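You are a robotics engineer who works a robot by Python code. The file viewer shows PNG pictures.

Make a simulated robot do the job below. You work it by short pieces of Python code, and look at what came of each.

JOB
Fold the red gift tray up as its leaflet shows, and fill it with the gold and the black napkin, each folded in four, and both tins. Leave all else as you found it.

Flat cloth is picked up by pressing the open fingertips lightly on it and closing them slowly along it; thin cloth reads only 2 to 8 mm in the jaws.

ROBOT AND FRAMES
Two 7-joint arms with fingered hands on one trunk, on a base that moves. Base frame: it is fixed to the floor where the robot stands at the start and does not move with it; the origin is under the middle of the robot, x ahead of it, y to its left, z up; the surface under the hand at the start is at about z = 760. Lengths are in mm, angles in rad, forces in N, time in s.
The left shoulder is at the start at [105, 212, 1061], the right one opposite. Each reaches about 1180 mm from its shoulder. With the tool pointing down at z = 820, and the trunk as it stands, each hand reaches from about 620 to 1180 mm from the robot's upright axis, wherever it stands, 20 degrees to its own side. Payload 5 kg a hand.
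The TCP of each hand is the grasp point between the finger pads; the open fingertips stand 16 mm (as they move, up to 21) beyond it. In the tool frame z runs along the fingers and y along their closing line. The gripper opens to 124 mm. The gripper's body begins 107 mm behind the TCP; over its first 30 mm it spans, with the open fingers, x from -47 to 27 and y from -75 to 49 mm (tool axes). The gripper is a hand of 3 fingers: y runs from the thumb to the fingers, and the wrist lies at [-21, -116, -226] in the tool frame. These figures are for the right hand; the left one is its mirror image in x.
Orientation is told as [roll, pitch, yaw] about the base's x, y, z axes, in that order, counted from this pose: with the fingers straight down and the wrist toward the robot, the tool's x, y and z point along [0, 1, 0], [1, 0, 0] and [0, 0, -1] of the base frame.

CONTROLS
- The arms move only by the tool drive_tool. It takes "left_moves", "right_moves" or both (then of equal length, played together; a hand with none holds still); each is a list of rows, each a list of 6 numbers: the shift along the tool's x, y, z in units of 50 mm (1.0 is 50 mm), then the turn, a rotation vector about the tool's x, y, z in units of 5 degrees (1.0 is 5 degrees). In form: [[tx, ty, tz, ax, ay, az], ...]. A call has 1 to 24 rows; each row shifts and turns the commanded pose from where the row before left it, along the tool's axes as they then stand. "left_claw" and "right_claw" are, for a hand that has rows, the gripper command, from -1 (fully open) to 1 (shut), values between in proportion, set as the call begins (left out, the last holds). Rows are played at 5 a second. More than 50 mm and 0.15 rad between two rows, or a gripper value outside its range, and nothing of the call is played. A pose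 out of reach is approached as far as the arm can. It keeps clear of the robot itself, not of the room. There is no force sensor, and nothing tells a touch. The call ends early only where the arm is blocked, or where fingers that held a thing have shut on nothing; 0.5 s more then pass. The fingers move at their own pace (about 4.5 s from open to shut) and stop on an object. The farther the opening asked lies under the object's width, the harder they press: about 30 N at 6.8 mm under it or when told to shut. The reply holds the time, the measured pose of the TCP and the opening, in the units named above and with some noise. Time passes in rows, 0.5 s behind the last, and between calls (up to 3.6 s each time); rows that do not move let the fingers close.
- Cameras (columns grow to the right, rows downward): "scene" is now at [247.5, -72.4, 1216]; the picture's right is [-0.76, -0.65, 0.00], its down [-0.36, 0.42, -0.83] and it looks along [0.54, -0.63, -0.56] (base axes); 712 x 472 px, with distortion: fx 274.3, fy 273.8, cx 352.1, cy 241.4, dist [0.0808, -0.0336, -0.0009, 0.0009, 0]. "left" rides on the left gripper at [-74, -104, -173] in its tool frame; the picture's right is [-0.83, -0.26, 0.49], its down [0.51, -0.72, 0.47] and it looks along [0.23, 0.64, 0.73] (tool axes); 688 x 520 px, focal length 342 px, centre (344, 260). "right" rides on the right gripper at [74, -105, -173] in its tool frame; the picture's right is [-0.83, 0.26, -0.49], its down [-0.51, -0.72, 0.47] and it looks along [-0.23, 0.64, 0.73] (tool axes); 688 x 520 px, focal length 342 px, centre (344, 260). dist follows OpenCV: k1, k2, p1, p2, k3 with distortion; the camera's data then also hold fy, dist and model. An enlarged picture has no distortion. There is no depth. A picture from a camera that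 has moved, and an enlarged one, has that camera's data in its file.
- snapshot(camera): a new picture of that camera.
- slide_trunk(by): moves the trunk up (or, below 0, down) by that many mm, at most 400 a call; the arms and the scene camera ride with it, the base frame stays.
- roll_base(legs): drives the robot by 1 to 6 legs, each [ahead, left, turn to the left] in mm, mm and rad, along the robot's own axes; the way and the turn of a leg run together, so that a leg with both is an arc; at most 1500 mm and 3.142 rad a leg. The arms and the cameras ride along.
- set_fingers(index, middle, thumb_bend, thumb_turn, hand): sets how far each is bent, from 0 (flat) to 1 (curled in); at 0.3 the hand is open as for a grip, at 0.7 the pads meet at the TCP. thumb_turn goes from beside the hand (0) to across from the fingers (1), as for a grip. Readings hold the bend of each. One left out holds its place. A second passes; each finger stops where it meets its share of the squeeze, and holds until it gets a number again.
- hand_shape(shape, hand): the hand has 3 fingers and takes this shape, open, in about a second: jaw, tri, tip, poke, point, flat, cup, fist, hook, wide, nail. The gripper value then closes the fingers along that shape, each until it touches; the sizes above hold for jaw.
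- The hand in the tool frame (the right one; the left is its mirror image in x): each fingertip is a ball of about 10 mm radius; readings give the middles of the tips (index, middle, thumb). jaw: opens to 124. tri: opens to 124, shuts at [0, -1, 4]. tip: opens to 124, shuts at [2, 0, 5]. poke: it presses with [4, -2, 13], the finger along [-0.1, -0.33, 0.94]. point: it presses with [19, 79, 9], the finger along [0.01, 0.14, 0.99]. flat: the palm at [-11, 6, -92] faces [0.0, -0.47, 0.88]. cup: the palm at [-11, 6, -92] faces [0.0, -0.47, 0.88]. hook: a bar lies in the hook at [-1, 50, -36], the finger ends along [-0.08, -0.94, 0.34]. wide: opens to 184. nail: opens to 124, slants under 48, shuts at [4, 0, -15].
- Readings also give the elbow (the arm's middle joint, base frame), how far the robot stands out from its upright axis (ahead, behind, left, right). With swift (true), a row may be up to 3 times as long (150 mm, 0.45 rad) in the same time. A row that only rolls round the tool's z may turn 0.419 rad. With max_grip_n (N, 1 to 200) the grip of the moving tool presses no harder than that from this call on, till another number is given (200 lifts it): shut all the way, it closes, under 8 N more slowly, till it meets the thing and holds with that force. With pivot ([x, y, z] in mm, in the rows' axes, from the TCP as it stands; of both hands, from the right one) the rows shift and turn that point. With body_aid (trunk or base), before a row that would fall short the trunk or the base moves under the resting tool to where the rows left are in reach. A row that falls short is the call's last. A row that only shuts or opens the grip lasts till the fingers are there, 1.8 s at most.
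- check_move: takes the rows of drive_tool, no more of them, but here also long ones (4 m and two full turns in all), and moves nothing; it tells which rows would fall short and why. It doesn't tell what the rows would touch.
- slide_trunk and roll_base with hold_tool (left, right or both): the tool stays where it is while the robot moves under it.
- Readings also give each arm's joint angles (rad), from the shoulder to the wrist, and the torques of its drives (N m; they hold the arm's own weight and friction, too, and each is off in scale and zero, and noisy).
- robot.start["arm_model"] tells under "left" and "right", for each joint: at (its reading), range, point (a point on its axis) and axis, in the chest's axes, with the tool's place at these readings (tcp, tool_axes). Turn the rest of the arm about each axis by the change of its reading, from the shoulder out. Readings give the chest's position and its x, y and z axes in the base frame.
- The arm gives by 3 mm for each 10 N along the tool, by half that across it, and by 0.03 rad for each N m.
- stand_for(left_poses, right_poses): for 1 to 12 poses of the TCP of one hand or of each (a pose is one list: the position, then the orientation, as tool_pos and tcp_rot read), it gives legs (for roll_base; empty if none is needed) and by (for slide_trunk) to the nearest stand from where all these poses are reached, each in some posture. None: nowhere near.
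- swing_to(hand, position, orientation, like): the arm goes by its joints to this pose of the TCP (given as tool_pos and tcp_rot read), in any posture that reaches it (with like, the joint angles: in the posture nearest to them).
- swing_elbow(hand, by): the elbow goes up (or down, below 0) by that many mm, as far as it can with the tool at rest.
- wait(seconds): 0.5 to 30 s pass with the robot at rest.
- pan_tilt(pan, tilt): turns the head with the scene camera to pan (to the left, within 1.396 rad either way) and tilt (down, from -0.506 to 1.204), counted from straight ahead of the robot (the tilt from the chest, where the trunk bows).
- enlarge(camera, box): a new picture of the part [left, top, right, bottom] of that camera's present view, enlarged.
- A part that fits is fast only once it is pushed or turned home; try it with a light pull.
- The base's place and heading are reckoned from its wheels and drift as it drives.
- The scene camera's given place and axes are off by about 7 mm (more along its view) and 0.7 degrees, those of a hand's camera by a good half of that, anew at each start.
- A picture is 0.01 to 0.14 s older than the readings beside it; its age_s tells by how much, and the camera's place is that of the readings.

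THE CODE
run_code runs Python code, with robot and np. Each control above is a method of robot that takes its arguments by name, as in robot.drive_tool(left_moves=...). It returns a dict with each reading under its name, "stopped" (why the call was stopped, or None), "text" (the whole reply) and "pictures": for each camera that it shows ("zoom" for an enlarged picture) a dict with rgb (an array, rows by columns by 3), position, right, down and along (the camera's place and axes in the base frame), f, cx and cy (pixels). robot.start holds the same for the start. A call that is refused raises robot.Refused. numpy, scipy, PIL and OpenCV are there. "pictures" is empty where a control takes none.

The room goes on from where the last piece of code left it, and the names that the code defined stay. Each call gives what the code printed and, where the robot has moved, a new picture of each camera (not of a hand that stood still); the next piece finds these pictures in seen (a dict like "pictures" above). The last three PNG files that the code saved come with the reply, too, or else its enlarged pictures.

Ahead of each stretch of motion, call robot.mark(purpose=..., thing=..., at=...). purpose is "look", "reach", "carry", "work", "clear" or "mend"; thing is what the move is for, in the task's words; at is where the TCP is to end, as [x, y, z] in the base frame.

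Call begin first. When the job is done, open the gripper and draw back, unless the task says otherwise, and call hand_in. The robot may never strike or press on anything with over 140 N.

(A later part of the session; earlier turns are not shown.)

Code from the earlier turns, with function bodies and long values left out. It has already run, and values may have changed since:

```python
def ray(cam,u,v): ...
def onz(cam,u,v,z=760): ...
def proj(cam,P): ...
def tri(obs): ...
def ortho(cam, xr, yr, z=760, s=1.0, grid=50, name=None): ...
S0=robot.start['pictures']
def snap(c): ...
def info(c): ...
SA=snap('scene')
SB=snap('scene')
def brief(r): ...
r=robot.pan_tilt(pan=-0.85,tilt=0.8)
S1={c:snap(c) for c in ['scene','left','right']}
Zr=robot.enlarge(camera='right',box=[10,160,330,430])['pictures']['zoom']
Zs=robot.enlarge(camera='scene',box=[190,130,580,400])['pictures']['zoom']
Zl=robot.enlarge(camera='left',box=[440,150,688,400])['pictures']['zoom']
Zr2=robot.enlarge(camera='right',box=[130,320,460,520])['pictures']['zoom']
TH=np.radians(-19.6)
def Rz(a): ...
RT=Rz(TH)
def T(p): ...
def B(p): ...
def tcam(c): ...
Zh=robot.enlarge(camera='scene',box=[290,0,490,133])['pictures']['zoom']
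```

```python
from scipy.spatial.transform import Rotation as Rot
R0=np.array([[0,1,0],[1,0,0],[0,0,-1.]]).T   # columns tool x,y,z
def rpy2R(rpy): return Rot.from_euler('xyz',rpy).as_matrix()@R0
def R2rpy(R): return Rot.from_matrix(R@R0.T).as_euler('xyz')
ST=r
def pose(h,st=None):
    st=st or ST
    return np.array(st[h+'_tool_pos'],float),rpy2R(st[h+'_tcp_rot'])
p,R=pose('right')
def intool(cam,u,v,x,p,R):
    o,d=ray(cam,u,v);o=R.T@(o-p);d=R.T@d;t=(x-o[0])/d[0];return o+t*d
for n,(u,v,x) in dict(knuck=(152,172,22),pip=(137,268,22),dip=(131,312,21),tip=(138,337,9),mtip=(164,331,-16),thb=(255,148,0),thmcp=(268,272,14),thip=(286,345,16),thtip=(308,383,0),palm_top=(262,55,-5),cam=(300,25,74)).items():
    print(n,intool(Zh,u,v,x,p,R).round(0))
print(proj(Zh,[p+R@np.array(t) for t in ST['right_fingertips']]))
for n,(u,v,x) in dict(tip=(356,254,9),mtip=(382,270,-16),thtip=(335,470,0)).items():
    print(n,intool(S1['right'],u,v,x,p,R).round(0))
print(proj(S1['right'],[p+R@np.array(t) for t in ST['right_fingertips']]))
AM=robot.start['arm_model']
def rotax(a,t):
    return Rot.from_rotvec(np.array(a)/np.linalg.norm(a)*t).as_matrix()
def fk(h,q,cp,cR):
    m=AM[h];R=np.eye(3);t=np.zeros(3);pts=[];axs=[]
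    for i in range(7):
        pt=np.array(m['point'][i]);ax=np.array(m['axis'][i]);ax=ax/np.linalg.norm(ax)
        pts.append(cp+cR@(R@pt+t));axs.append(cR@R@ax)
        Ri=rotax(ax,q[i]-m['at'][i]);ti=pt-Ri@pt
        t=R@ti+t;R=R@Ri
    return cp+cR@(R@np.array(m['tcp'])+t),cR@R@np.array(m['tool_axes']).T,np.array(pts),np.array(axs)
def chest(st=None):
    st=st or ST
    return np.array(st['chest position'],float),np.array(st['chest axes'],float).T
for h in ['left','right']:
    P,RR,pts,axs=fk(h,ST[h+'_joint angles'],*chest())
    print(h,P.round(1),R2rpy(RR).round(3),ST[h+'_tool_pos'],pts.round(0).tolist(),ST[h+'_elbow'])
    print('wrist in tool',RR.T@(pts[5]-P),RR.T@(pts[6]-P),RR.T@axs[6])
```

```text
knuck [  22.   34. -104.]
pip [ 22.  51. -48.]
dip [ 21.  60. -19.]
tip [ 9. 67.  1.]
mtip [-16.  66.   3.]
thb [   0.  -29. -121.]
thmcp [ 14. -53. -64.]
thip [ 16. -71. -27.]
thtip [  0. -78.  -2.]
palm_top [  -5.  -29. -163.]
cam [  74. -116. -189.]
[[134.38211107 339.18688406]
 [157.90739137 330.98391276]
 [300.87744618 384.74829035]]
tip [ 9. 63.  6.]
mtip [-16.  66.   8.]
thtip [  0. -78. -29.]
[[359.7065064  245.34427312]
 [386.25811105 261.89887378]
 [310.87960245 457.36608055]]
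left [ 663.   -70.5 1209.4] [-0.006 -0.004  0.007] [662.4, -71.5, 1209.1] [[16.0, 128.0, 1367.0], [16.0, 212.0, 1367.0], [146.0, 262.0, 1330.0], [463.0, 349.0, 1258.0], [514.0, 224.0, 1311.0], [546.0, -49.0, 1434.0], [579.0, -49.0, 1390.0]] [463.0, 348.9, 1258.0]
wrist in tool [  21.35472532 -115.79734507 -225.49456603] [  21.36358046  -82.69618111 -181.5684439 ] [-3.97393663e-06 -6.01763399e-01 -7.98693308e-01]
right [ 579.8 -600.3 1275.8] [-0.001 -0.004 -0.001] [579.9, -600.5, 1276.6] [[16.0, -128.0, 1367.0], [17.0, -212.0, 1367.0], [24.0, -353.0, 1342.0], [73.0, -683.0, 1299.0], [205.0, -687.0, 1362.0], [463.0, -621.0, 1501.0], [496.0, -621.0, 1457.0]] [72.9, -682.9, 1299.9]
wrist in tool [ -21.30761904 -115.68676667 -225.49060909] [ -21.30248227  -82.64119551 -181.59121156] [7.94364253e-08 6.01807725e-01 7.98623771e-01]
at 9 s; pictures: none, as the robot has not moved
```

```python
src=r'''
import numpy as np, cv2
from PIL import Image
from scipy.spatial.transform import Rotation as Rot, Slerp
def rotm(a,t):
    a=np.asarray(a,float);K=np.array([[0,-a[2],a[1]],[a[2],0,-a[0]],[-a[1],a[0],0]]);return np.eye(3)+np.sin(t)*K+(1-np.cos(t))*K@K
AMn={h:dict(pt=np.array(AM[h]['point']),ax=np.array([np.array(a)/np.linalg.norm(a) for a in AM[h]['axis']]),at=np.array(AM[h]['at']),tcp=np.array(AM[h]['tcp']),R=Rot.from_matrix(np.array(AM[h]['tool_axes']).T).as_matrix(),rng=np.array(AM[h]['range'])) for h in AM}
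def fk(h,q,cp,cR):
    m=AMn[h];R=np.eye(3);t=np.zeros(3);pts=np.zeros((7,3));axs=np.zeros((7,3))
    for i in range(7):
        pt=m['pt'][i];ax=m['ax'][i]
        pts[i]=cp+cR@(R@pt+t);axs[i]=cR@R@ax
        Ri=rotm(ax,q[i]-m['at'][i]);t=R@(pt-Ri@pt)+t;R=R@Ri
    return cp+cR@(R@m['tcp']+t),cR@R@m['R'],pts,axs
def ik(h,P,R,q0,cp,cR,it=60,elbow=None):
    q=np.array(q0,float);rng=AMn[h]['rng']
    for k in range(it):
        p,Rc,pts,axs=fk(h,q,cp,cR)
        e=np.r_[(P-p)/300,Rot.from_matrix(R@Rc.T).as_rotvec()]
        J=np.vstack([np.cross(axs,p-pts).T/300,axs.T])
        n=np.linalg.norm(e)
        if n<1e-4 and elbow is None: break
        if n>0.3: e=e*0.3/n
        Ji=J.T@np.linalg.inv(J@J.T+1e-3*np.eye(6))
        dq=Ji@e
        if elbow is not None and k<it-8:
            Je=np.zeros((3,7));Je[:,:3]=np.cross(axs[:3],pts[3]-pts[:3]).T/300
            nv=np.linalg.svd(J)[2][-1]
            dq+=nv*np.clip(0.5*(Je@nv)@(np.array(elbow)-pts[3])/300/max((Je@nv)@(Je@nv),0.3),-0.15,0.15)
        q=np.clip(q+dq,rng[:,0]+0.02,rng[:,1]-0.02)
    p,Rc,pts,axs=fk(h,q,cp,cR)
    return q,np.linalg.norm(P-p),np.linalg.norm(Rot.from_matrix(R@Rc.T).as_rotvec()),pts
def seg(a,b,ra,rb,n):
    return [np.r_[np.array(a)*(1-t)+np.array(b)*t,ra*(1-t)+rb*t] for t in np.linspace(0,1,n)]
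def handsph(h,tips=None):
    s=1 if h=='right' else -1
    out=[]
    out+=seg([-21,-116,-226],[-21,-100,-205],62,50,2)
    out+=seg([-21,-80,-180],[-15,-55,-150],42,36,2)
    out+=seg([-20,-30,-140],[-16,36,-104],24,17,4)+seg([8,-30,-140],[9,36,-104],22,17,4)
    out+=seg([0,-95,-185],[78,-113,-184],14,14,4)+[np.array([78,-112,-182,26])]
    out=np.array(out);out[:,0]*=s
    if tips is not None:
        t=np.array(tips,float)
        e=seg([9*s,38,-103],t[0],14,11,7)+seg([-16*s,38,-103],t[1],14,11,7)
        b=np.array([0,-29,-121.]);mid=b*0.5+t[2]*0.5+np.array([0,-4,0])
        e+=seg(b,mid,22,18,4)+seg(mid,t[2],15,11,5)
        out=np.vstack([out,e])
    return out
def armsph(pts):
    S,E,W=pts[1],pts[3],pts[5]
    o=seg(S,E,75,70,7)
    for t,r in [(0.12,62),(0.25,50),(0.36,62),(0.45,76),(0.55,76),(0.64,66),(0.75,48),(0.87,48)]:
        o.append(np.r_[E*(1-t)+W*t,r])
    return np.array(o)
def allsph(h,q,cp,cR,tips=None):
    p,R,pts,axs=fk(h,q,cp,cR);hs=handsph(h,tips).copy();hs[:,:3]=p+hs[:,:3]@R.T
    return armsph(pts),hs
def dbox(P,lo,hi):
    d=np.maximum(np.array(lo)-P,P-np.array(hi));return np.linalg.norm(np.maximum(d,0),axis=1)+np.minimum(d.max(1),0)
def dleaf(P):
    V=np.array([[522,760],[672,1027],[681,1027],[704,760.]]);Q=P[:,[0,2]];ds=[];ins=np.ones(len(P),bool)
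    for i in range(4):
        a,b=V[i],V[(i+1)%4];t=np.clip((Q-a)@(b-a)/((b-a)@(b-a)),0,1);ds.append(np.linalg.norm(Q-a-t[:,None]*(b-a),axis=1))
        ins&=((b-a)[0]*(Q-a)[:,1]-(b-a)[1]*(Q-a)[:,0])<=0
    d2=np.min(ds,0);dv=np.maximum(np.maximum(P[:,1]+78,-508-P[:,1]),0)
    return np.where(ins&(dv==0),-d2,np.hypot(np.where(ins,0,d2),dv))
def clear(sph):  # spheres in table axes
    P=sph[:,:3];r=sph[:,3]
    return dict(leaf=(dleaf(P)-r).min(),table=(dbox(P,[425,-1375,725],[1075,26,760])-r).min(),wall=(1088-P[:,0]-r).min())
def Ry(a): return rotm([0,1,0],a)
def Rx(a): return rotm([1,0,0],a)
def ori(yaw=0,pitch=0,roll=0):
    # yaw: where tool y points (deg, table axes); pitch>0: fingers swing toward tool +y (wrist sinks); roll>0: fingers swing to the left
    return Rz(np.radians(yaw))@Rx(np.radians(roll))@Ry(-np.radians(pitch))@R0
'''
exec(src)
def chest_at(u,v,hd,drop=0):
    f=drop/297.5; x=-3.2+92*f**0.9 ; z=1370.3-drop; pit=np.radians(10.2+27.2*f)
    Rh=Rz(np.radians(hd)); return np.array([u,v,0])+Rh@np.array([x,0,z]),Rh@Ry(pit)
JAW={'right':np.array([[9,71,4],[-16,72,5],[0,-72,2.]]),'left':np.array([[-9,71,4],[16,72,5],[0,-72,2.]])}
SHUT={'right':np.array([[8,10,5],[-16,10,5],[0,-11,4.]]),'left':np.array([[-8,10,5],[16,10,5],[0,-11,4.]])}
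tests={'right':[((880,-215,778),ori(90,-10)),((868,-110,778),ori(90,-10)),((868,-370,800),ori(90,10)),((868,-150,790),ori(90,0)),((775,-190,810),ori(90,0))],
 'left':[((960,55,725),ori(0)),((620,55,725),ori(0,10)),((868,130,795),ori(0)),((868,350,740),ori(-90,10)),((868,75,790),ori(-90)),((868,20,778),ori(-90))]}
for stand in [(60,0,0,0),(100,0,0,0),(140,40,0,0),(100,0,0,80),(150,120,-10,0)]:
    cp,cR=chest_at(*stand);print('stand',stand)
    for h in tests:
        q=np.array(ST[h+'_joint angles'])
        for P,R in tests[h]:
            sgn=-1 if h=='right' else 1
            q,e1,e2,pts=ik(h,np.array(P,float),R,q,cp,cR,it=80,elbow=(np.array([400,stand[1]+sgn*450,1500]) if h=='right' else None))
            a,hs=allsph(h,q,cp,cR)
            print(' ',h,P,round(e1),round(e2,2),q.round(1),pts[3].round(),{k:round(v) for k,v in clear(np.vstack([a,hs])).items()})
```

```text
stand (60, 0, 0, 0)
  right (880, -215, 778) 0 0.0 [ 1.6  0.3 -2.4  0.6  2.8 -1.  -1.7] [ 529. -327. 1258.] {'leaf': 37, 'table': 97, 'wall': 125}
  right (868, -110, 778) 0 0.0 [ 1.6  0.2 -2.4  0.7  2.8 -0.8 -1.6] [ 540. -290. 1272.] {'leaf': 42, 'table': 97, 'wall': 137}
  right (868, -370, 800) 146 0.28 [ 1.3  0.2 -1.9  0.1  2.8 -1.7 -2.1] [ 495. -294. 1147.] {'leaf': -45, 'table': 114, 'wall': 146}
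  right (868, -150, 790) 747 0.96 [-1.1  2.5  1.2  0.1  2.  -2.  -3. ] [ 481. -452. 1462.] {'leaf': 377, 'table': 598, 'wall': 198}
  right (775, -190, 810) 1412 1.9 [-0.1  2.5  1.7  0.1  1.5 -1.4 -3. ] [ 199. -451. 1764.] {'leaf': 611, 'table': 625, 'wall': 584}
  left (960, 55, 725) 0 0.0 [ 1.2  0.2 -1.3  0.7  0.6 -0.7  0.8] [ 477.  268. 1109.] {'leaf': 139, 'table': 55, 'wall': 75}
  left (620, 55, 725) 0 0.0 [ 0.8  0.7 -1.4  1.9 -0.1 -1.2  1.5] [ 307.  475. 1038.] {'leaf': 88, 'table': 59, 'wall': 434}
  left (868, 130, 795) 0 0.0 [ 1.1  0.6 -1.3  1.4  0.5 -1.   1. ] [ 430.  435. 1130.] {'leaf': 122, 'table': 151, 'wall': 167}
  left (868, 350, 740) 575 1.77 [ 1.4 -0.4 -1.5  0.1  1.8 -2.  -3. ] [ 486.    0. 1233.] {'leaf': 8, 'table': 221, 'wall': 146}
  left (868, 75, 790) 370 1.79 [ 1.5 -0.4 -1.4  0.1  1.9 -1.9 -3. ] [4.990e+02 1.000e+00 1.282e+03] {'leaf': 65, 'table': 298, 'wall': 121}
  left (868, 20, 778) 354 1.78 [ 1.5 -0.4 -1.4  0.1  2.  -1.9 -3. ] [4.990e+02 1.000e+00 1.281e+03] {'leaf': 63, 'table': 298, 'wall': 122}
stand (100, 0, 0, 0)
  right (880, -215, 778) 0 0.0 [ 1.7  0.4 -2.5  0.9  2.8 -0.8 -1.7] [ 566. -366. 1299.] {'leaf': 61, 'table': 97, 'wall': 125}
  right (868, -110, 778) 0 0.0 [ 1.7  0.3 -2.4  1.   2.7 -0.7 -1.5] [ 577. -329. 1300.] {'leaf': 61, 'table': 97, 'wall': 137}
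  right (868, -370, 800) 0 0.0 [ 1.4  0.6 -2.   0.5  2.8 -1.3 -2.1] [ 509. -442. 1214.] {'leaf': 3, 'table': 131, 'wall': 137}
  right (868, -150, 790) 0 0.0 [ 1.6  0.4 -2.3  1.   2.8 -0.8 -1.7] [ 557. -383. 1284.] {'leaf': 48, 'table': 117, 'wall': 137}
  right (775, -190, 810) 0 0.0 [ 1.8  0.6 -2.4  1.4  2.8 -0.6 -1.8] [ 524. -464. 1347.] {'leaf': -13, 'table': 137, 'wall': 230}
  left (960, 55, 725) 0 0.0 [ 1.1  0.3 -1.3  1.   0.5 -0.8  1. ] [ 499.  314. 1096.] {'leaf': 139, 'table': 55, 'wall': 75}
  left (620, 55, 725) 0 0.0 [ 0.7  0.7 -1.4  1.9 -0.2 -1.2  1.5] [ 326.  483. 1031.] {'leaf': 88, 'table': 59, 'wall': 434}
  left (868, 130, 795) 0 0.0 [ 1.1  0.6 -1.3  1.5  0.5 -1.   1.1] [ 448.  457. 1121.] {'leaf': 122, 'table': 151, 'wall': 167}
  left (868, 350, 740) 7 0.01 [ 1.3  0.5 -1.9  0.3  2.8 -1.3 -2.1] [ 511.  392. 1162.] {'leaf': 420, 'table': 300, 'wall': 144}
  left (868, 75, 790) 0 0.0 [ 1.6  0.4 -2.2  1.   2.7 -0.8 -1.6] [ 563.  356. 1266.] {'leaf': 186, 'table': 118, 'wall': 137}
  left (868, 20, 778) 0 0.0 [ 1.5  0.3 -2.2  0.9  2.7 -0.7 -1.5] [ 571.  316. 1254.] {'leaf': 159, 'table': 105, 'wall': 137}
stand (140, 40, 0, 0)
  right (880, -215, 778) 0 0.0 [ 1.7  0.5 -2.5  1.1  2.8 -0.7 -1.7] [ 591. -372. 1325.] {'leaf': 77, 'table': 97, 'wall': 125}
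  right (868, -110, 778) 0 0.0 [ 1.7  0.4 -2.4  1.2  2.7 -0.6 -1.5] [ 604. -338. 1323.] {'leaf': 76, 'table': 97, 'wall': 137}
  right (868, -370, 800) 1 0.0 [ 1.4  0.7 -2.   0.7  2.8 -1.2 -2.1] [ 519. -458. 1236.] {'leaf': 14, 'table': 131, 'wall': 137}
  right (868, -150, 790) 0 0.0 [ 1.7  0.5 -2.3  1.1  2.8 -0.7 -1.8] [ 579. -391. 1306.] {'leaf': 61, 'table': 117, 'wall': 137}
  right (775, -190, 810) 0 0.0 [ 1.8  0.7 -2.5  1.5  2.8 -0.6 -1.8] [ 539. -461. 1361.] {'leaf': -13, 'table': 137, 'wall': 230}
  left (960, 55, 725) 0 0.0 [ 1.1  0.3 -1.3  1.1  0.4 -0.9  1.1] [ 530.  359. 1086.] {'leaf': 139, 'table': 55, 'wall': 75}
  left (620, 55, 725) 0 0.0 [ 0.7  0.6 -1.5  2.  -0.2 -1.3  1.5] [ 369.  500. 1015.] {'leaf': 88, 'table': 59, 'wall': 434}
  left (868, 130, 795) 0 0.0 [ 1.1  0.6 -1.3  1.6  0.4 -1.1  1.2] [ 483.  492. 1110.] {'leaf': 122, 'table': 151, 'wall': 167}
  left (868, 350, 740) 0 0.0 [ 1.2  0.6 -1.4  0.7  2.3 -1.2 -1.9] [ 498.  510. 1151.] {'leaf': 424, 'table': 302, 'wall': 137}
  left (868, 75, 790) 0 0.0 [ 1.4  0.5 -1.7  1.1  2.  -0.8 -1.2] [ 565.  434. 1195.] {'leaf': 186, 'table': 118, 'wall': 137}
  left (868, 20, 778) 0 0.0 [ 1.4  0.4 -1.7  1.1  2.  -0.8 -1.2] [ 577.  393. 1185.] {'leaf': 159, 'table': 105, 'wall': 137}
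stand (100, 0, 0, 80)
  right (880, -215, 778) 0 0.0 [ 2.   0.4 -2.5  1.2  2.8 -0.7 -1.6] [ 584. -401. 1309.] {'leaf': 70, 'table': 97, 'wall': 125}
  right (868, -110, 778) 0 0.0 [ 2.   0.3 -2.5  1.2  2.8 -0.6 -1.5] [ 602. -351. 1314.] {'leaf': 72, 'table': 97, 'wall': 137}
  right (868, -370, 800) 2 0.01 [ 1.8  0.8 -2.1  0.9  2.8 -1.1 -1.9] [ 506. -521. 1224.] {'leaf': 8, 'table': 131, 'wall': 137}
  right (868, -150, 790) 0 0.0 [ 1.9  0.5 -2.4  1.2  2.8 -0.7 -1.7] [ 575. -422. 1286.] {'leaf': 53, 'table': 117, 'wall': 137}
  right (775, -190, 810) 0 0.0 [ 2.1  0.7 -2.5  1.6  2.8 -0.6 -1.7] [ 533. -487. 1342.] {'leaf': -13, 'table': 137, 'wall': 230}
  left (960, 55, 725) 0 0.0 [ 1.2  0.4 -1.2  1.3  0.5 -1.   1. ] [ 517.  366. 1025.] {'leaf': 139, 'table': 55, 'wall': 75}
  left (620, 55, 725) 0 0.0 [ 0.9  0.7 -1.4  2.2 -0.1 -1.4  1.4] [353. 503. 965.] {'leaf': 88, 'table': 59, 'wall': 434}
  left (868, 130, 795) 0 0.0 [ 1.2  0.7 -1.2  1.7  0.5 -1.2  1.1] [ 463.  486. 1054.] {'leaf': 122, 'table': 151, 'wall': 167}
  left (868, 350, 740) 0 0.0 [ 1.4  0.7 -1.4  0.8  2.3 -1.3 -1.8] [ 478.  507. 1106.] {'leaf': 424, 'table': 302, 'wall': 137}
  left (868, 75, 790) 0 0.0 [ 1.5  0.6 -1.6  1.2  2.  -0.9 -1.1] [ 544.  437. 1144.] {'leaf': 186, 'table': 118, 'wall': 137}
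  left (868, 20, 778) 0 0.0 [ 1.5  0.5 -1.6  1.2  1.9 -0.9 -1.1] [ 559.  400. 1136.] {'leaf': 159, 'table': 105, 'wall': 137}
stand (150, 120, -10, 0)
  right (880, -215, 778) 0 0.0 [ 1.6  0.3 -2.5  0.8  2.8 -0.9 -1.8] [ 553. -305. 1293.] {'leaf': 56, 'table': 97, 'wall': 125}
  right (868, -110, 778) 0 0.0 [ 1.7  0.3 -2.5  1.   2.8 -0.7 -1.7] [ 572. -270. 1317.] {'leaf': 67, 'table': 97, 'wall': 137}
  right (868, -370, 800) 71 0.13 [ 1.4  0.4 -2.   0.3  2.8 -1.6 -2.2] [ 510. -321. 1187.] {'leaf': -17, 'table': 133, 'wall': 150}
  right (868, -150, 790) 0 0.0 [ 1.6  0.4 -2.3  0.9  2.8 -0.9 -1.9] [ 541. -323. 1284.] {'leaf': 45, 'table': 117, 'wall': 137}
  right (775, -190, 810) 0 0.0 [ 1.8  0.6 -2.4  1.3  2.8 -0.7 -1.9] [ 495. -401. 1346.] {'leaf': -13, 'table': 137, 'wall': 230}
  left (960, 55, 725) 0 0.0 [ 1.1  0.4 -1.3  1.2  0.4 -1.   1.2] [ 581.  407. 1083.] {'leaf': 139, 'table': 55, 'wall': 75}
  left (620, 55, 725) 0 0.0 [ 0.7  0.6 -1.5  2.  -0.2 -1.5  1.7] [ 458.  512. 1006.] {'leaf': 88, 'table': 59, 'wall': 434}
  left (868, 130, 795) 0 0.0 [ 1.   0.7 -1.3  1.7  0.4 -1.2  1.3] [ 548.  535. 1107.] {'leaf': 122, 'table': 151, 'wall': 167}
  left (868, 350, 740) 0 0.0 [ 1.6  0.7 -2.5  1.1  0.3  0.8  0.9] [ 618.  553. 1289.] {'leaf': 424, 'table': 302, 'wall': 137}
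  left (868, 75, 790) 0 0.0 [ 1.8  0.4 -2.5  1.3  0.1  0.4  1.4] [ 678.  391. 1350.] {'leaf': 186, 'table': 118, 'wall': 137}
  left (868, 20, 778) 0 0.0 [ 1.7  0.3 -2.5  1.2  0.1  0.4  1.4] [ 681.  346. 1334.] {'leaf': 159, 'table': 105, 'wall': 137}
at 9 s; pictures: none, as the robot has not moved
```

```python
robot.mark(purpose='look',thing='room between the base and the table leg',at=[579.9,-600.5,1276.6])
ST=robot.pan_tilt(pan=-0.1,tilt=1.05)
S2={'scene':snap('scene')}
print(info(S2['scene']))
```

```text
{'position': array([ 117.5,   -6.9, 1510.1]), 'right': array([-0.0987, -0.9951,  0.    ]), 'down': array([-0.8641,  0.0857, -0.4959]), 'along': array([ 0.4935, -0.0489, -0.8684]), 'f': 274.3, 'cx': 352.1, 'cy': 241.4, 'fy': 273.8, 'dist': array([ 0.0808, -0.0336, -0.0009,  0.0009,  0.    ]), 'model': 'radial', 'age_s': 0.072}
at 11 s; pictures: scene
```

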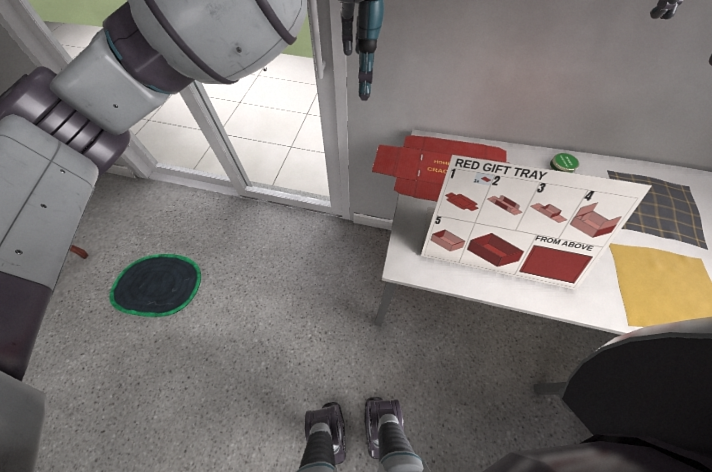

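```python
c=S2['scene']
for n,(u,v,z) in dict(footR=(382,398,20),footL=(330,403,20),footRo=(400,405,20),leg=(378,323,0),bench=(537,390,0),knee=(400,460,400),corner=(383,279,760)).items(): print(n,onz(c,u,v,z).round(),T(onz(c,u,v,z)).round())
print('switch',T(tri([(S0['scene'],111,30),(SB,679,24),(S1['scene'],144,99)])[0]))
Z2=robot.enlarge(camera='scene',box=[360,115,540,300])['pictures']['zoom']
Z2b=robot.enlarge(camera='scene',box=[530,130,712,340])['pictures']['zoom']
Zlf=robot.enlarge(camera='left',box=[230,180,370,300])['pictures']['zoom']
```

```text
footR [ 116. -146.   20.] [158. -98.  20.]
footL [120.  95.  20.] [ 81. 130.  20.]
footRo [  82. -223.   20.] [ 152. -183.   20.]
leg [ 457. -181.    0.] [491. -17.   0.]
bench [  88. -875.    0.] [ 377. -795.    0.]
knee [ -51. -140.  400.] [  -1. -149.  400.]
corner [ 409. -126.  760.] [428.  18. 760.]
switch [1106.02757935   76.43609225 1245.52752162]
at 11 s; pictures: 034_zoom.png, 035_zoom.png, 036_zoom.png
```

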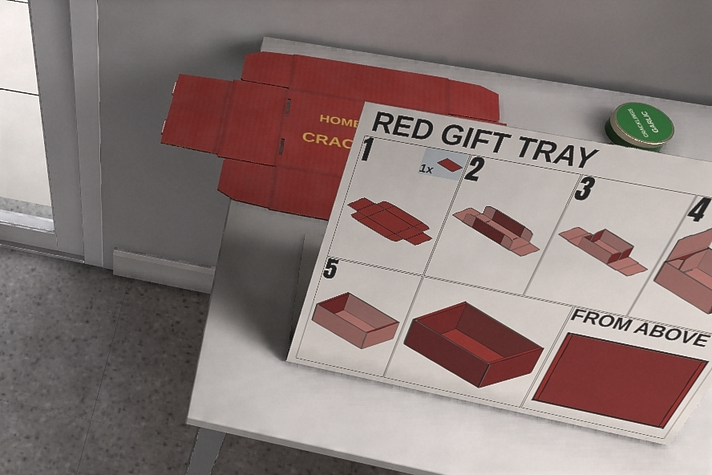

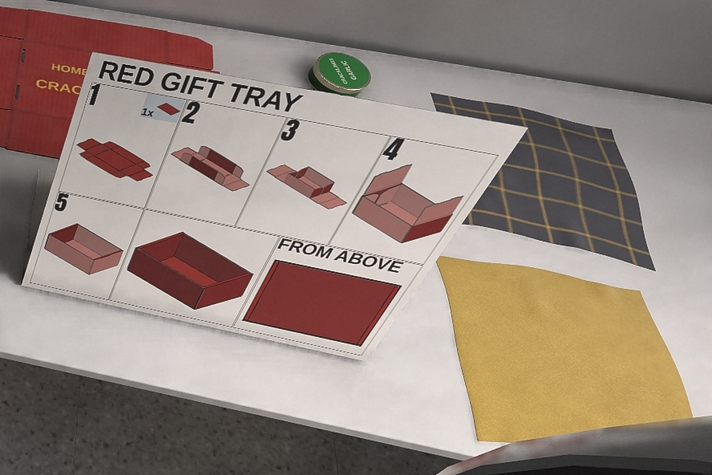

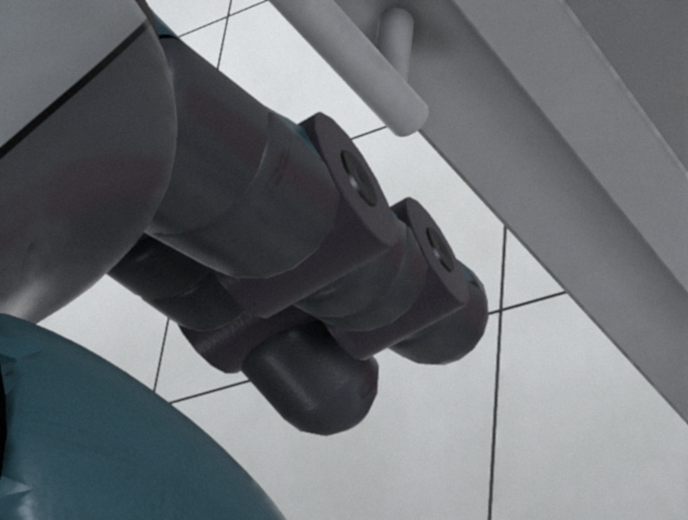

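```python
Zrf=robot.enlarge(camera='right',box=[318,180,458,300])['pictures']['zoom']
def orthog(cam,ctr,half,z,s=2.0):
    im=ortho(tcam(cam),(ctr[0]-half,ctr[0]+half),(ctr[1]-half,ctr[1]+half),z=z,s=s,grid=0).astype(np.float32)
    return im
def feat(im,mode):
    R_,G_,B_=im[...,0],im[...,1],im[...,2]
    f=(R_-G_)/(R_+G_+B_+10)
    return cv2.GaussianBlur(f.astype(np.float32),(0,0),2.0)
pts_blank={'s1':(925,-28),'s2':(845,-29),'s3':(927,-251),'s4':(847,-252),'f1':(953,139),'f2':(812,138),'e1':(745,45),'e2':(1022,47),'C':(872,-66),'S':(873,-214),'g1':(958,-417),'g2':(818,-419),'e3':(1025,-324),'e4':(752,-327),'H':(913,-85)}
views={'S0s':('scene',S0['scene']),'S0r':('right',S0['right']),'S0l':('left',S0['left']),'SA':('scene',SA),'SB':('scene',SB),'Zs':('scene',Zs),'Zr':('right',Zr),'Zl':('left',Zl),'Z2':('scene',Z2)}
OBS=[]
for pn,ctr in pts_blank.items():
    tp=feat(orthog(Zr,ctr,24,763),0)
    row=[]
    for vn,(cn,cam) in views.items():
        im=orthog(cam,ctr,48,763)
        if (im.sum(2)==0).mean()>0.25: continue
        m=cv2.matchTemplate(feat(im,0),tp,cv2.TM_CCOEFF_NORMED)
        _,sc_,_,loc=cv2.minMaxLoc(m)
        du=-(loc[1]-48)/2;dv=-(loc[0]-48)/2
        if sc_>0.86 and max(abs(du),abs(dv))<23:
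            uv=proj(cam,B([ctr[0]+du,ctr[1]+dv,763]))[0]
            OBS.append((vn,pn,uv));row.append(f'{vn}:{du:.1f},{dv:.1f}({sc_:.2f})')
    print(pn,' '.join(row))
```

```text
s1 S0s:12.5,-6.5(0.95) S0r:1.5,-6.0(0.97) S0l:11.5,8.5(0.99) SA:4.5,-8.0(0.98) Zs:11.5,-7.0(0.97) Zr:0.0,0.0(1.00) Zl:9.5,11.0(0.99) Z2:19.0,-1.0(0.98)
s2 S0s:10.5,-6.5(0.95) S0r:2.0,-5.5(0.96) S0l:11.5,8.0(0.97) SA:4.5,-7.5(0.99) SB:22.0,0.0(0.98) Zs:11.0,-6.5(0.97) Zr:0.0,0.0(1.00) Zl:10.0,11.0(0.99) Z2:18.0,-0.5(0.96)
s3 S0r:-1.0,-5.5(0.98) Zr:0.0,0.0(1.00)
s4 S0r:-0.5,-5.0(0.99) Zr:0.0,0.0(1.00)
f1 S0s:11.5,-7.5(0.99) S0r:3.0,-5.5(1.00) S0l:12.5,8.0(0.99) Zs:11.5,-8.0(1.00) Zr:0.0,0.0(1.00) Zl:10.5,10.5(1.00) Z2:20.5,-1.5(1.00)
f2 S0s:11.5,-7.5(0.99) S0l:12.0,7.5(1.00) Zs:10.5,-8.0(0.99) Zr:0.0,0.0(1.00) Zl:10.5,10.5(1.00) Z2:18.0,-1.5(0.99)
e1 S0s:10.5,-7.0(0.99) S0l:10.5,7.5(1.00) SB:20.5,0.5(0.99) Zs:10.0,-7.0(0.99) Zr:0.0,0.0(1.00) Zl:9.5,11.0(1.00) Z2:17.0,-1.0(1.00)
e2 S0s:13.5,-7.5(0.98) S0r:2.0,-6.0(1.00) S0l:13.5,8.5(0.99) Zs:13.0,-7.5(0.99) Zr:0.0,0.0(1.00) Zl:10.5,10.5(1.00) Z2:21.5,-1.0(1.00)
C S0r:1.5,-5.0(0.99) S0l:11.5,7.5(0.93) SA:6.5,-8.0(0.91) Zs:12.0,-7.0(0.94) Zr:0.0,0.0(1.00) Zl:9.5,11.0(0.96) Z2:19.5,-1.0(0.98)
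S S0r:0.5,-5.0(0.99) Zr:0.0,0.0(1.00)
g1 S0r:-1.5,-4.0(0.96) Zr:0.0,0.0(1.00)
g2 S0r:-1.0,-4.0(1.00) SA:-18.5,-3.0(0.92) Zr:0.0,0.0(1.00)
e3 S0r:-4.5,-10.5(0.86) SA:-9.5,-2.0(0.93) Zs:13.5,-8.0(0.99) Zr:0.0,0.0(1.00) Z2:21.5,-2.5(1.00)
e4 S0r:8.0,-4.5(0.95) Zr:0.0,0.0(1.00)
H S0r:1.5,-5.5(0.99) S0l:11.5,7.5(0.93) SA:6.5,-8.0(0.91) Zr:0.0,0.0(1.00) Zl:9.5,11.0(0.96) Z2:20.0,-1.5(0.97)
at 11 s; pictures: 037_zoom.png
```

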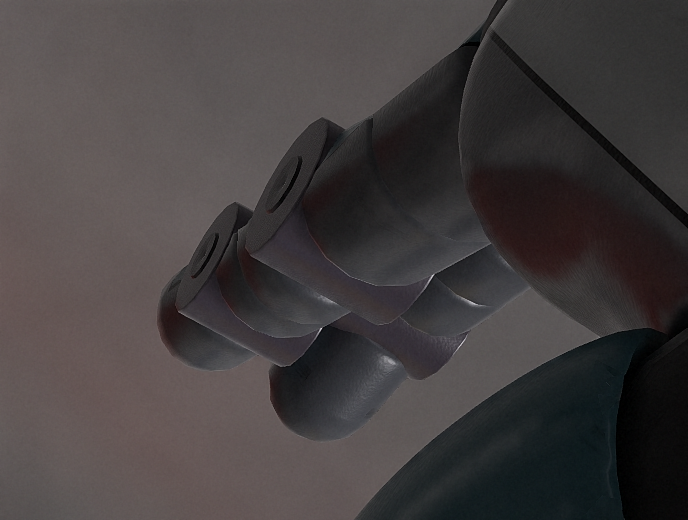

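```python
from scipy.optimize import least_squares
CAL={k:np.zeros(6) for k in ['scene','left','right']}
def corr(cam,c):
    Rm=np.array([cam['right'],cam['down'],cam['along']],float).T
    R2=Rm@Rot.from_rotvec(c[3:]).as_matrix()
    d=dict(cam);d['position']=np.array(cam['position'],float)+Rm@c[:3]
    d['right'],d['down'],d['along']=R2[:,0],R2[:,1],R2[:,2];return d
OBS=[o for o in OBS if not (o[0]=='SA' and o[1] in('g2','e3')) and not (o[0]=='S0r' and o[1] in('e3','e4'))]
pn_list=list(pts_blank)
tipobs=[('right',Zrf,0,(208,320)),('right',Zrf,1,(322,388)),('left',Zlf,0,(438,314)),('left',Zlf,1,(326,383))]
ST1=ST
vnames=list(views)
def unpack(x):
    cal={k:x[6*i:6*i+6] for i,k in enumerate(['scene','left','right'])};return cal,x[18],x[19:22],x[22:22+2*len(pn_list)].reshape(-1,2),x[22+2*len(pn_list):].reshape(-1,3)
def resid(x):
    cal,z,toff,P,vo=unpack(x);res=[]
    for k,(a,b) in dict(scene=(5,0.009),left=(2.5,0.008),right=(2.5,0.008)).items(): res+=list(cal[k][:3]/a)+list(cal[k][3:]/b)
    res.append((z-762)/6);res+=list(toff/2);res+=list(vo.ravel()/1.8)
    cc={vn:corr(cam,cal[cn]) for vn,(cn,cam) in views.items()}
    for vn,pn,uv in OBS:
        i=pn_list.index(pn);cam=cc[vn];Pw=B([P[i,0],P[i,1],z])+vo[vnames.index(vn)]
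        d=np.linalg.norm(Pw-cam['position'])
        res+=list((proj(cam,Pw)[0]-uv)/cam['f']*d/0.9)
    for h,cam,i,uv in tipobs:
        p,R=pose(h,ST1);t=np.array(ST1[h+'_fingertips'][i])+toff*np.array([1 if h=='right' else -1,1,1])
        cam=corr(cam,cal[h]);res+=list((proj(cam,p+R@t)[0]-uv)/cam['f']*255/0.7)
    return np.array(res)
x0=np.r_[np.zeros(18),762,np.zeros(3),np.array([pts_blank[k] for k in pn_list],float).ravel(),np.zeros(3*len(vnames))]
sol=least_squares(resid,x0,loss='soft_l1',x_scale='jac')
cal,z,toff,P,vo=unpack(sol.x)
cov=np.linalg.inv(sol.jac.T@sol.jac)
for k in cal: print(k,cal[k][:3].round(1),np.degrees(cal[k][3:]).round(2))
print(z,np.sqrt(cov[18,18]),toff.round(1));print(dict(zip(pn_list,(P-np.array([pts_blank[k] for k in pn_list])).round(1).tolist())));print(dict(zip(vnames,vo.round(1).tolist())))
print(np.sqrt(np.mean(sol.fun**2)))
CAL={k:cal[k].copy() for k in cal}
def C(cam,cn): return tcam(corr(cam,CAL[cn]))
print('switch',tri([(C(S0['scene'],'scene'),111,30),(C(SB,'scene'),679,24),(C(S1['scene'],'scene'),144,99)]))
print('leafTL',tri([(C(S0['scene'],'scene'),275,198),(C(SA,'scene'),92,339),(C(Z2,'scene'),365,102),(C(Z2b,'scene'),93,52)]))
print('leafTR',tri([(C(S0['scene'],'scene'),462,156),(C(SA,'scene'),320,248),(C(Z2b,'scene'),527,127)]))
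ortho(C(Zr,'right'),(650,1100),(-500,200),z=z,s=1.6,name='o2.png');
```

```text
scene [-4.1  0.5 -3.5] [-0.28  0.05  0.33]
left [ 3.6 -1.3 -1.1] [0.24 0.55 0.08]
right [-1.1 -6.   0.3] [-0.23  0.7   0.06]
761.9242989095038 2.6640911815256194 [-0.4 -0.8  1. ]
{'s1': [11.1, -1.4], 's2': [10.8, -0.8], 's3': [9.5, -2.4], 's4': [8.8, -1.6], 'f1': [12.7, -1.9], 'f2': [11.8, -1.2], 'e1': [10.6, -0.4], 'e2': [12.9, -2.2], 'C': [10.9, -1.3], 'S': [9.6, -1.6], 'g1': [9.1, -3.8], 'g2': [7.3, -2.5], 'e3': [10.5, -3.1], 'e4': [8.1, -1.3], 'H': [11.1, -1.7]}
{'S0s': [-0.0, -0.1, 0.3], 'S0r': [-1.0, -2.1, -0.4], 'S0l': [0.7, 0.1, 1.6], 'SA': [-0.1, 0.3, -0.1], 'SB': [0.3, 0.1, 0.3], 'Zs': [-0.4, -0.2, -0.7], 'Zr': [-0.5, 0.3, -0.2], 'Zl': [0.7, 0.9, -0.4], 'Z2': [0.3, 0.1, -0.1]}
0.4821676915853856
switch (array([1105.8913811 ,   76.81022829, 1244.18363279]), [np.float64(3.129609398214352), np.float64(2.9288024689743906), np.float64(5.506580245116592)])
leafTL (array([ 667.06403723,  -76.43258929, 1027.4511303 ]), [np.float64(1.4632867000218548), np.float64(0.580039070117323), np.float64(0.5225164513101311), np.float64(1.0149535668509269)])
leafTR (array([ 665.81903643, -495.04309227, 1026.40563669]), [np.float64(0.9431092831685145), np.float64(1.5146085984147344), np.float64(2.010100122210173)])
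at 11 s; pictures: o2.png
```

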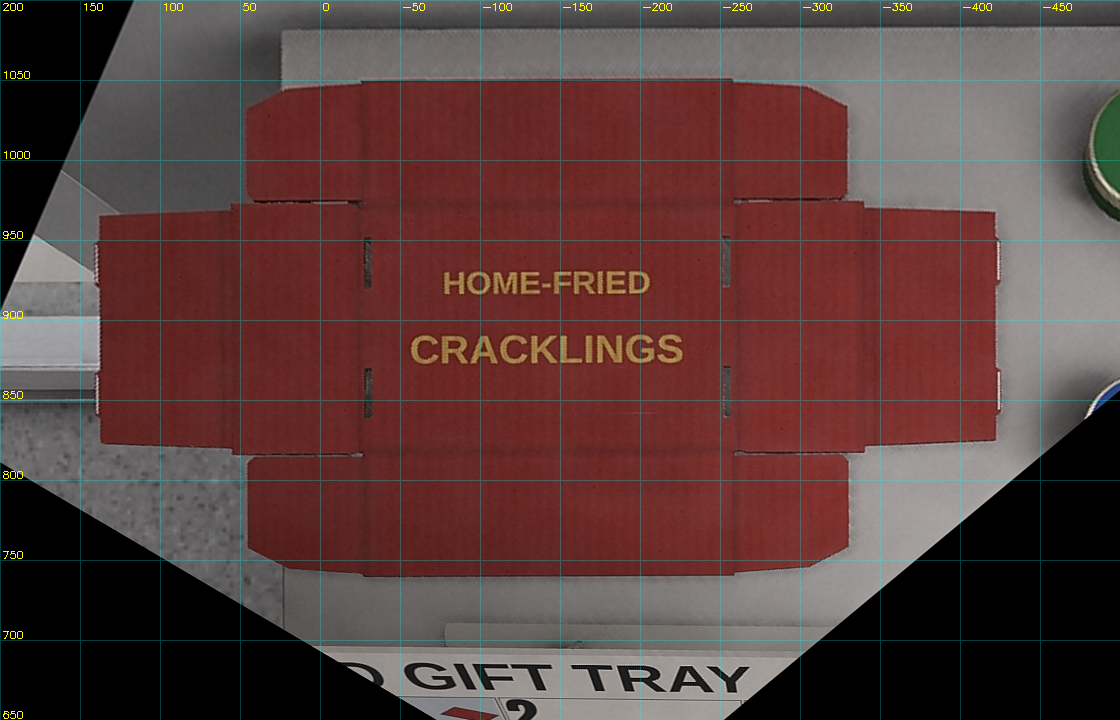

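```python
src2=r'''
from scipy.interpolate import CubicSpline, PchipInterpolator
O=np.zeros(3)
def T(p): return RT.T@(np.array(p,float)-O)
def B(p): return RT@np.array(p,float)+O
def tcam(c):
    d=dict(c);d['position']=T(c['position'])
    for k in ['right','down','along']: d[k]=RT.T@np.array(c[k],float)
    return d
def dleaf(P):
    V=np.array([[520,760],[664,1028],[675,1028],[712,760.]]);Q=P[:,[0,2]];ds=[];ins=np.ones(len(P),bool)
    for i in range(4):
        a,b=V[i],V[(i+1)%4];t=np.clip((Q-a)@(b-a)/((b-a)@(b-a)),0,1);ds.append(np.linalg.norm(Q-a-t[:,None]*(b-a),axis=1))
        ins&=((b-a)[0]*(Q-a)[:,1]-(b-a)[1]*(Q-a)[:,0])<=0
    d2=np.min(ds,0);dv=np.maximum(np.maximum(P[:,1]+75,-500-P[:,1]),0)
    return np.where(ins&(dv==0),-d2,np.hypot(np.where(ins,0,d2),dv))
def clear(sph):
    P=sph[:,:3];r=sph[:,3]
    return dict(leaf=(dleaf(P)-r).min(),table=(dbox(P,[428,-1376,725],[1082,25,760])-r).min(),wall=(1100-P[:,0]-r).min())
def tpose(h,st=None):
    p,R=pose(h,st or ST);return T(p),RT.T@R
def tchest(st=None):
    p,R=chest(st or ST);return T(p),RT.T@R
def tips(h,st=None):
    st=st or ST;p,R=tpose(h,st);return p+np.array(st[h+'_fingertips'],float)@R.T
CMD={}
def sync(h): CMD[h]=pose(h,ST)
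def cmd(h): return T(CMD[h][0]),RT.T@CMD[h][1]
def dense(way,N=240,knots=None,smooth=True):
    P=np.array([w[0] for w in way],float);Rs=Rot.from_matrix(np.array([w[1] for w in way]))
    if knots is None:
        d=[max(np.linalg.norm(P[i+1]-P[i])/50,(Rs[i].inv()*Rs[i+1]).magnitude()/0.15,1e-3) for i in range(len(P)-1)]
        knots=np.r_[0,np.cumsum(d)]
    knots=np.array(knots,float)/knots[-1];s=np.linspace(0,1,N)
    if smooth and len(P)>2: Pd=PchipInterpolator(knots,P)(s)
    else: Pd=np.stack([np.interp(s,knots,P[:,k]) for k in range(3)],1)
    return Pd,Slerp(knots,Rs)(s)
def plan(left=None,right=None,v=40,w=0.13,knots=None,smooth=True,start=None,nmin=1,ease=True,vend=None):
    ways={h:[(start[h] if start else cmd(h))]+list(x) for h,x in (('left',left),('right',right)) if x is not None}
    N=400;D={h:dense(ways[h],N,knots.get(h) if isinstance(knots,dict) else knots,smooth) for h in ways}
    vv=np.full(N-1,float(v))
    ds=np.max([np.maximum(np.linalg.norm(np.diff(D[h][0],axis=0),axis=1)/vv,(D[h][1][:-1].inv()*D[h][1][1:]).magnitude()/w) for h in D],0)+1e-9
    S=np.r_[0,np.cumsum(ds)]
    if ease and S[-1]>2.5:
        f=np.minimum(1,np.minimum(0.4+0.6*S[1:]/1.0,(vend or 0.3)+(1-(vend or 0.3))*(S[-1]-S[:-1])/1.3));S=np.r_[0,np.cumsum(ds/f)]
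    n=max(int(np.ceil(S[-1]-1e-6)),nmin);idx=np.interp(np.linspace(0,S[-1],n+1),S,np.arange(N))
    out={}
    for h in D:
        P=np.stack([np.interp(idx,np.arange(N),D[h][0][:,k]) for k in range(3)],1);Rm=Slerp(np.arange(N),D[h][1])(idx).as_matrix()
        out[h]=list(zip(P,Rm))
    return out
def torows(ps):
    return [list(np.r_[R.T@(p2-p)/50,Rot.from_matrix(R.T@R2).as_rotvec()/np.radians(5)].round(5)) for (p,R),(p2,R2) in zip(ps[:-1],ps[1:])]
def pair(a,b):
    d=np.linalg.norm(a[:,None,:3]-b[None,:,:3],axis=2)-a[:,None,3]-b[None,:,3];return d.min()
def simulate(pl,q0=None,ch=None,tp=None,verbose=True):
    cp,cR=ch or tchest();n=len(next(iter(pl.values())))
    q={h:np.array((q0 or {}).get(h,ST[h+'_joint angles']),float) for h in ('left','right')}
    tp={h:(tp or {}).get(h,ST[h+'_fingertips']) for h in q}
    res={h:dict(leaf=1e9,table=1e9,wall=1e9,err=0,dq=0) for h in pl};mp=1e9
    for i in range(n):
        sp={}
        for h in q:
            if h in pl:
                qq=q[h]
                if i>0:
                    for t in (0.34,0.67,1.0):
                        Pm=pl[h][i-1][0]*(1-t)+pl[h][i][0]*t;Rm=pl[h][i-1][1]@Rot.from_rotvec(t*Rot.from_matrix(pl[h][i-1][1].T@pl[h][i][1]).as_rotvec()).as_matrix()
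                        qq,e1,e2,pts=ik(h,Pm,Rm,qq,cp,cR,it=12)
                    res[h]['err']=max(res[h]['err'],e1+300*e2);res[h]['dq']=max(res[h]['dq'],10*np.abs(qq-q[h]).max())
                q[h]=qq
            sp[h]=np.vstack(allsph(h,q[h],cp,cR,tp[h]))
            if h in pl:
                for k,val in clear(sp[h]).items(): res[h][k]=min(res[h][k],val)
        mp=min(mp,pair(sp['left'],sp['right']))
    if verbose:
        for h in pl: print('sim',h,n-1,'rows',{k:round(x) for k,x in res[h].items()},'q',q[h].round(2),'elbow',fk(h,q[h],cp,cR)[2][3].round())
        print('between arms',round(mp))
    return q
def check(pl):
    n=len(next(iter(pl.values())))-1
    r=robot.check_move(**{h+'_moves':torows(pl[h])[:24] for h in pl});print('check:',r['text'])
    return r
def show(hs=('left','right')):
    cp,cR=tchest();sp={}
    for h in ('left','right'):
        sp[h]=np.vstack(allsph(h,ST[h+'_joint angles'],cp,cR,ST[h+'_fingertips']))
        if h not in hs: continue
        p,R=tpose(h);pc,Rc=cmd(h)
        print(h,'tcp',p.round(1),'off cmd',(p-pc).round(1),np.degrees(Rot.from_matrix(R@Rc.T).as_rotvec()).round(1),'w',ST[h+'_width'],ST[h+'_shape'],'bend',ST[h+'_bend'])
        print('   tips',tips(h).round(1).tolist(),'tool',np.array(ST[h+'_fingertips']).tolist())
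        print('   q',np.round(ST[h+'_joint angles'],2).tolist(),'tq',np.round(ST[h+'_joint torques'],1).tolist(),'elbow',T(ST[h+'_elbow']).round(),{k:round(x) for k,x in clear(sp[h]).items()})
    print('t',ST['clock'],'between arms',round(pair(sp['left'],sp['right'])),'stopped',ST['stopped'])
PIC={}
def take(r):
    global ST
    ST=r;PIC.update(r.get('pictures') or {});return r
def run(pl,left_claw=None,right_claw=None,quiet=False,**kw):
    n=len(next(iter(pl.values())))-1
    k=int(np.ceil(n/24));cuts=np.linspace(0,n,k+1).round().astype(int)
    for a,b in zip(cuts[:-1],cuts[1:]):
        args={h+'_moves':torows(pl[h][a:b+1]) for h in pl}
        if a==0:
            if left_claw is not None: args['left_claw']=left_claw
            if right_claw is not None: args['right_claw']=right_claw
        r=take(robot.drive_tool(**args,**kw))
        if r['stopped']:
            print('STOPPED',r['stopped']);print(r['text'])
            for h in pl: sync(h)
            show();raise RuntimeError('stopped')
        for h in pl: CMD[h]=(B(pl[h][b][0]),RT@pl[h][b][1])
    if not quiet: show(tuple(pl))
    return r
def mark(purpose,thing,at): robot.mark(purpose=purpose,thing=thing,at=[float(x) for x in B(at).round(1)])
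def V(*a): return np.array(a,float)
'''
exec(src2)
sync('left');sync('right')
# test from the planned stand
ch=chest_at(200,0,0)
q0={h:np.array(ST[h+'_joint angles']) for h in('left','right')}
st={h:fk(h,q0[h],*ch)[:2] for h in q0};print(st)
pl=plan(left=[(V(880,150,1100),ori(0)),(V(930,230,930),ori(0))],right=[(V(850,-400,1180),ori(45,-5)),(V(892,-215,900),ori(90,0))],start=st)
q=simulate(pl,q0,ch)
pl2=plan(right=[(V(892,-210,780),ori(90,0)),(V(882,-105,780),ori(90,0))],start={'right':pl['right'][-1]},smooth=False)
q2=simulate(pl2,q,ch)
for like in ([1.7,0.5,-2.5,1.3,0.2,0.5,1.4],[1.5,0.8,-2.0,1.3,2.5,-0.6,-1.5],[1.2,1.0,-1.5,1.3,1.0,0.6,0.5]):
    qq,e1,e2,pts=ik('right',V(892,-210,780),ori(90),like,*ch,it=80)
    print(qq.round(2),round(e1),pts[3].round(),clear(np.vstack(allsph('right',qq,*ch))))
```

```text
{'left': (array([ 862.07990293,  -72.11357542, 1209.63794139]), array([[-0.00360318,  0.99998299,  0.00458605],
       [ 0.99997239,  0.00363288, -0.00648271],
       [-0.00649926,  0.00456256, -0.99996847]])), 'right': (array([ 779.85909793, -599.91398443, 1277.44022208]), array([[-7.31327759e-05,  9.99977269e-01,  6.74214069e-03],
       [ 9.99999698e-01,  6.79178159e-05,  7.73712976e-04],
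       [ 7.73237477e-04,  6.74219524e-03, -9.99976972e-01]]))}
sim left 17 rows {'leaf': 200, 'table': 245, 'wall': 86, 'err': 0, 'dq': 1} q [ 1.07  0.86 -1.11  1.78  0.64 -1.15  0.93] elbow [ 489.  552. 1168.]
sim right 17 rows {'leaf': -3, 'table': 124, 'wall': 125, 'err': 0, 'dq': 2} q [ 0.88  0.62 -0.63  1.41  1.44 -1.47 -1.16] elbow [ 497. -474. 1079.]
between arms 273
sim right 8 rows {'leaf': -72, 'table': 4, 'wall': 125, 'err': 0, 'dq': 1} q [ 0.81  0.45 -0.72  1.3   1.31 -1.3  -1.18] elbow [ 499. -401. 1028.]
between arms 273
[ 1.75  0.52 -2.55  1.23 -0.03  0.65  1.17] 0 [ 642. -432. 1339.] {'leaf': np.float64(96.44330036728417), 'table': np.float64(107.01334063170884), 'wall': np.float64(124.99341176051803)}
[ 1.52  0.69 -2.03  1.23  2.44 -0.75 -1.57] 0 [ 593. -491. 1264.] {'leaf': np.float64(56.80394975132296), 'table': np.float64(107.00302829923271), 'wall': np.float64(125.01939150000669)}
[ 1.74  0.54 -2.51  1.23 -0.08  0.65  1.21] 0 [ 638. -438. 1334.] {'leaf': np.float64(93.92555234819793), 'table': np.float64(107.000805933994), 'wall': np.float64(125.00294044555721)}
at 11 s; pictures: none, as the robot has not moved
```

```python
def simswing(h,qa,qb,ch=None,qo=None,tp=None,n=25,pr=True):
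    ch=ch or tchest();o='left' if h=='right' else 'right'
    so=np.vstack(allsph(o,qo if qo is not None else ST[o+'_joint angles'],*ch,ST[o+'_fingertips']))
    res=dict(leaf=1e9,table=1e9,wall=1e9,other=1e9);path=[]
    for t in np.linspace(0,1,n):
        q=np.array(qa)*(1-t)+np.array(qb)*t;sp=np.vstack(allsph(h,q,*ch,tp if tp is not None else ST[h+'_fingertips']))
        for k,v in clear(sp).items(): res[k]=min(res[k],v)
        res['other']=min(res['other'],pair(sp,so));path.append(fk(h,q,*ch)[0])
    if pr: print({k:round(v) for k,v in res.items()},np.array(path)[::4].round().tolist())
    return res
for like in ([1.7,0.5,-2.4,1.3,0.2,0.5,1.2],[1.55,0.7,-2.1,1.3,2.5,-0.7,-1.5]):
    qq,e1,e2,pts=ik('right',V(890,-212,900),ori(90),like,*ch,it=80)
    print(qq.round(2),pts[3].round());simswing('right',q0['right'],qq,ch,q['left'])
    pl2=plan(right=[(V(892,-210,780),ori(90,0)),(V(882,-105,780),ori(90,0)),(V(882,-200,900),ori(90,0)),(V(882,-390,840),ori(90,-10)),(V(882,-200,900),ori(90,0)),(V(800,-190,810),ori(90,0,-10))],start={'right':(V(890,-212,900),ori(90))},smooth=False)
    simulate(pl2,{'left':q['left'],'right':qq},ch)
```

```text
[ 1.97  0.61 -2.55  1.42 -0.18  0.67  1.36] [ 617. -469. 1426.]
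{'leaf': 101, 'table': 124, 'wall': -37, 'other': 227} [[780.0, -600.0, 1277.0], [903.0, -558.0, 1180.0], [1006.0, -449.0, 1114.0], [1060.0, -292.0, 1072.0], [1041.0, -144.0, 1023.0], [966.0, -96.0, 950.0], [890.0, -212.0, 900.0]]
sim right 24 rows {'leaf': -17, 'table': 4, 'wall': 125, 'err': 1, 'dq': 1} q [ 1.83  0.75 -2.47  1.7  -0.43  0.26  1.36] elbow [ 583. -521. 1368.]
between arms 273
[ 1.76  0.77 -2.13  1.42  2.44 -0.77 -1.44] [ 583. -521. 1351.]
{'leaf': 108, 'table': 124, 'wall': 127, 'other': 273} [[780.0, -600.0, 1277.0], [814.0, -513.0, 1173.0], [840.0, -407.0, 1093.0], [854.0, -302.0, 1031.0], [859.0, -222.0, 980.0], [867.0, -187.0, 933.0], [890.0, -212.0, 900.0]]
sim right 24 rows {'leaf': -17, 'table': 4, 'wall': 125, 'err': 0, 'dq': 1} q [ 1.71  0.84 -2.27  1.7   2.26 -0.34 -1.43] elbow [ 556. -549. 1329.]
between arms 273
at 11 s; pictures: none, as the robot has not moved
```

```python
def leg_to(u,v,hd):
    x,y,th=ST['robot x, y, heading'];tgt=B([u,v,0])[:2];dth=TH+np.radians(hd)-th
    d=Rz(th)[:2,:2].T@(tgt-np.array([x,y]))
    if abs(dth)>1e-4:
        Vm=np.array([[np.sin(dth),-(1-np.cos(dth))],[1-np.cos(dth),np.sin(dth)]])/dth;d=np.linalg.solve(Vm,d)
    return [float(d[0]),float(d[1]),float(dth)]
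leg=leg_to(200,0,0);print(leg)
mark('reach','red gift tray blank',V(780,-600,1277))
take(robot.roll_base(legs=[leg]));sync('left');sync('right')
print(ST['robot x, y, heading'],T(ST['robot x, y, heading'][:2]+[0]) if isinstance(ST['robot x, y, heading'],list) else T(np.r_[ST['robot x, y, heading'][:2],0]));show()
```

```text
[198.932218252133, -37.923077871280256, -0.3440845333908886]
[194.0, -72.8, -0.342] [207.18002012  -3.50417803   0.        ]
left tcp [ 867.8  -76.9 1210.5] off cmd [0. 0. 0.] [0. 0. 0.] w 123.8 jaw bend [0.3, 0.3, 0.3, 0.97]
   tips [[938.1, -85.8, 1206.0], [940.5, -60.6, 1205.5], [796.2, -77.4, 1208.6]] tool [[-9.1, 70.3, 4.6], [16.1, 72.8, 5.0], [-0.4, -71.6, 1.8]]
   q [1.48, 0.36, -1.11, 1.9, 0.76, -1.84, 1.23] tq [43.5, -3.4, 20.7, 6.2, -1.5, 0.8, 0.2] elbow [ 670.  343. 1259.] {'leaf': 206, 'table': 434, 'wall': 149}
right tcp [ 783.2 -606.  1277.5] off cmd [0. 0. 0.] [0. 0. 0.] w 123.6 jaw bend [0.3, 0.3, 0.3, 0.97]
   tips [[853.8, -597.0, 1274.3], [855.1, -622.5, 1273.1], [711.5, -606.4, 1275.8]] tool [[9.3, 70.6, 3.6], [-16.1, 72.0, 4.8], [-0.8, -71.7, 1.3]]
   q [0.47, 1.39, 0.16, 1.82, 1.35, -1.42, 0.22] tq [17.2, 38.8, 17.4, -1.8, 0.0, 1.0, 0.8] elbow [ 277. -687. 1300.] {'leaf': 262, 'table': 491, 'wall': 234}
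t 13.1 between arms 273 stopped None
at 13 s; pictures: scene, right, left
```

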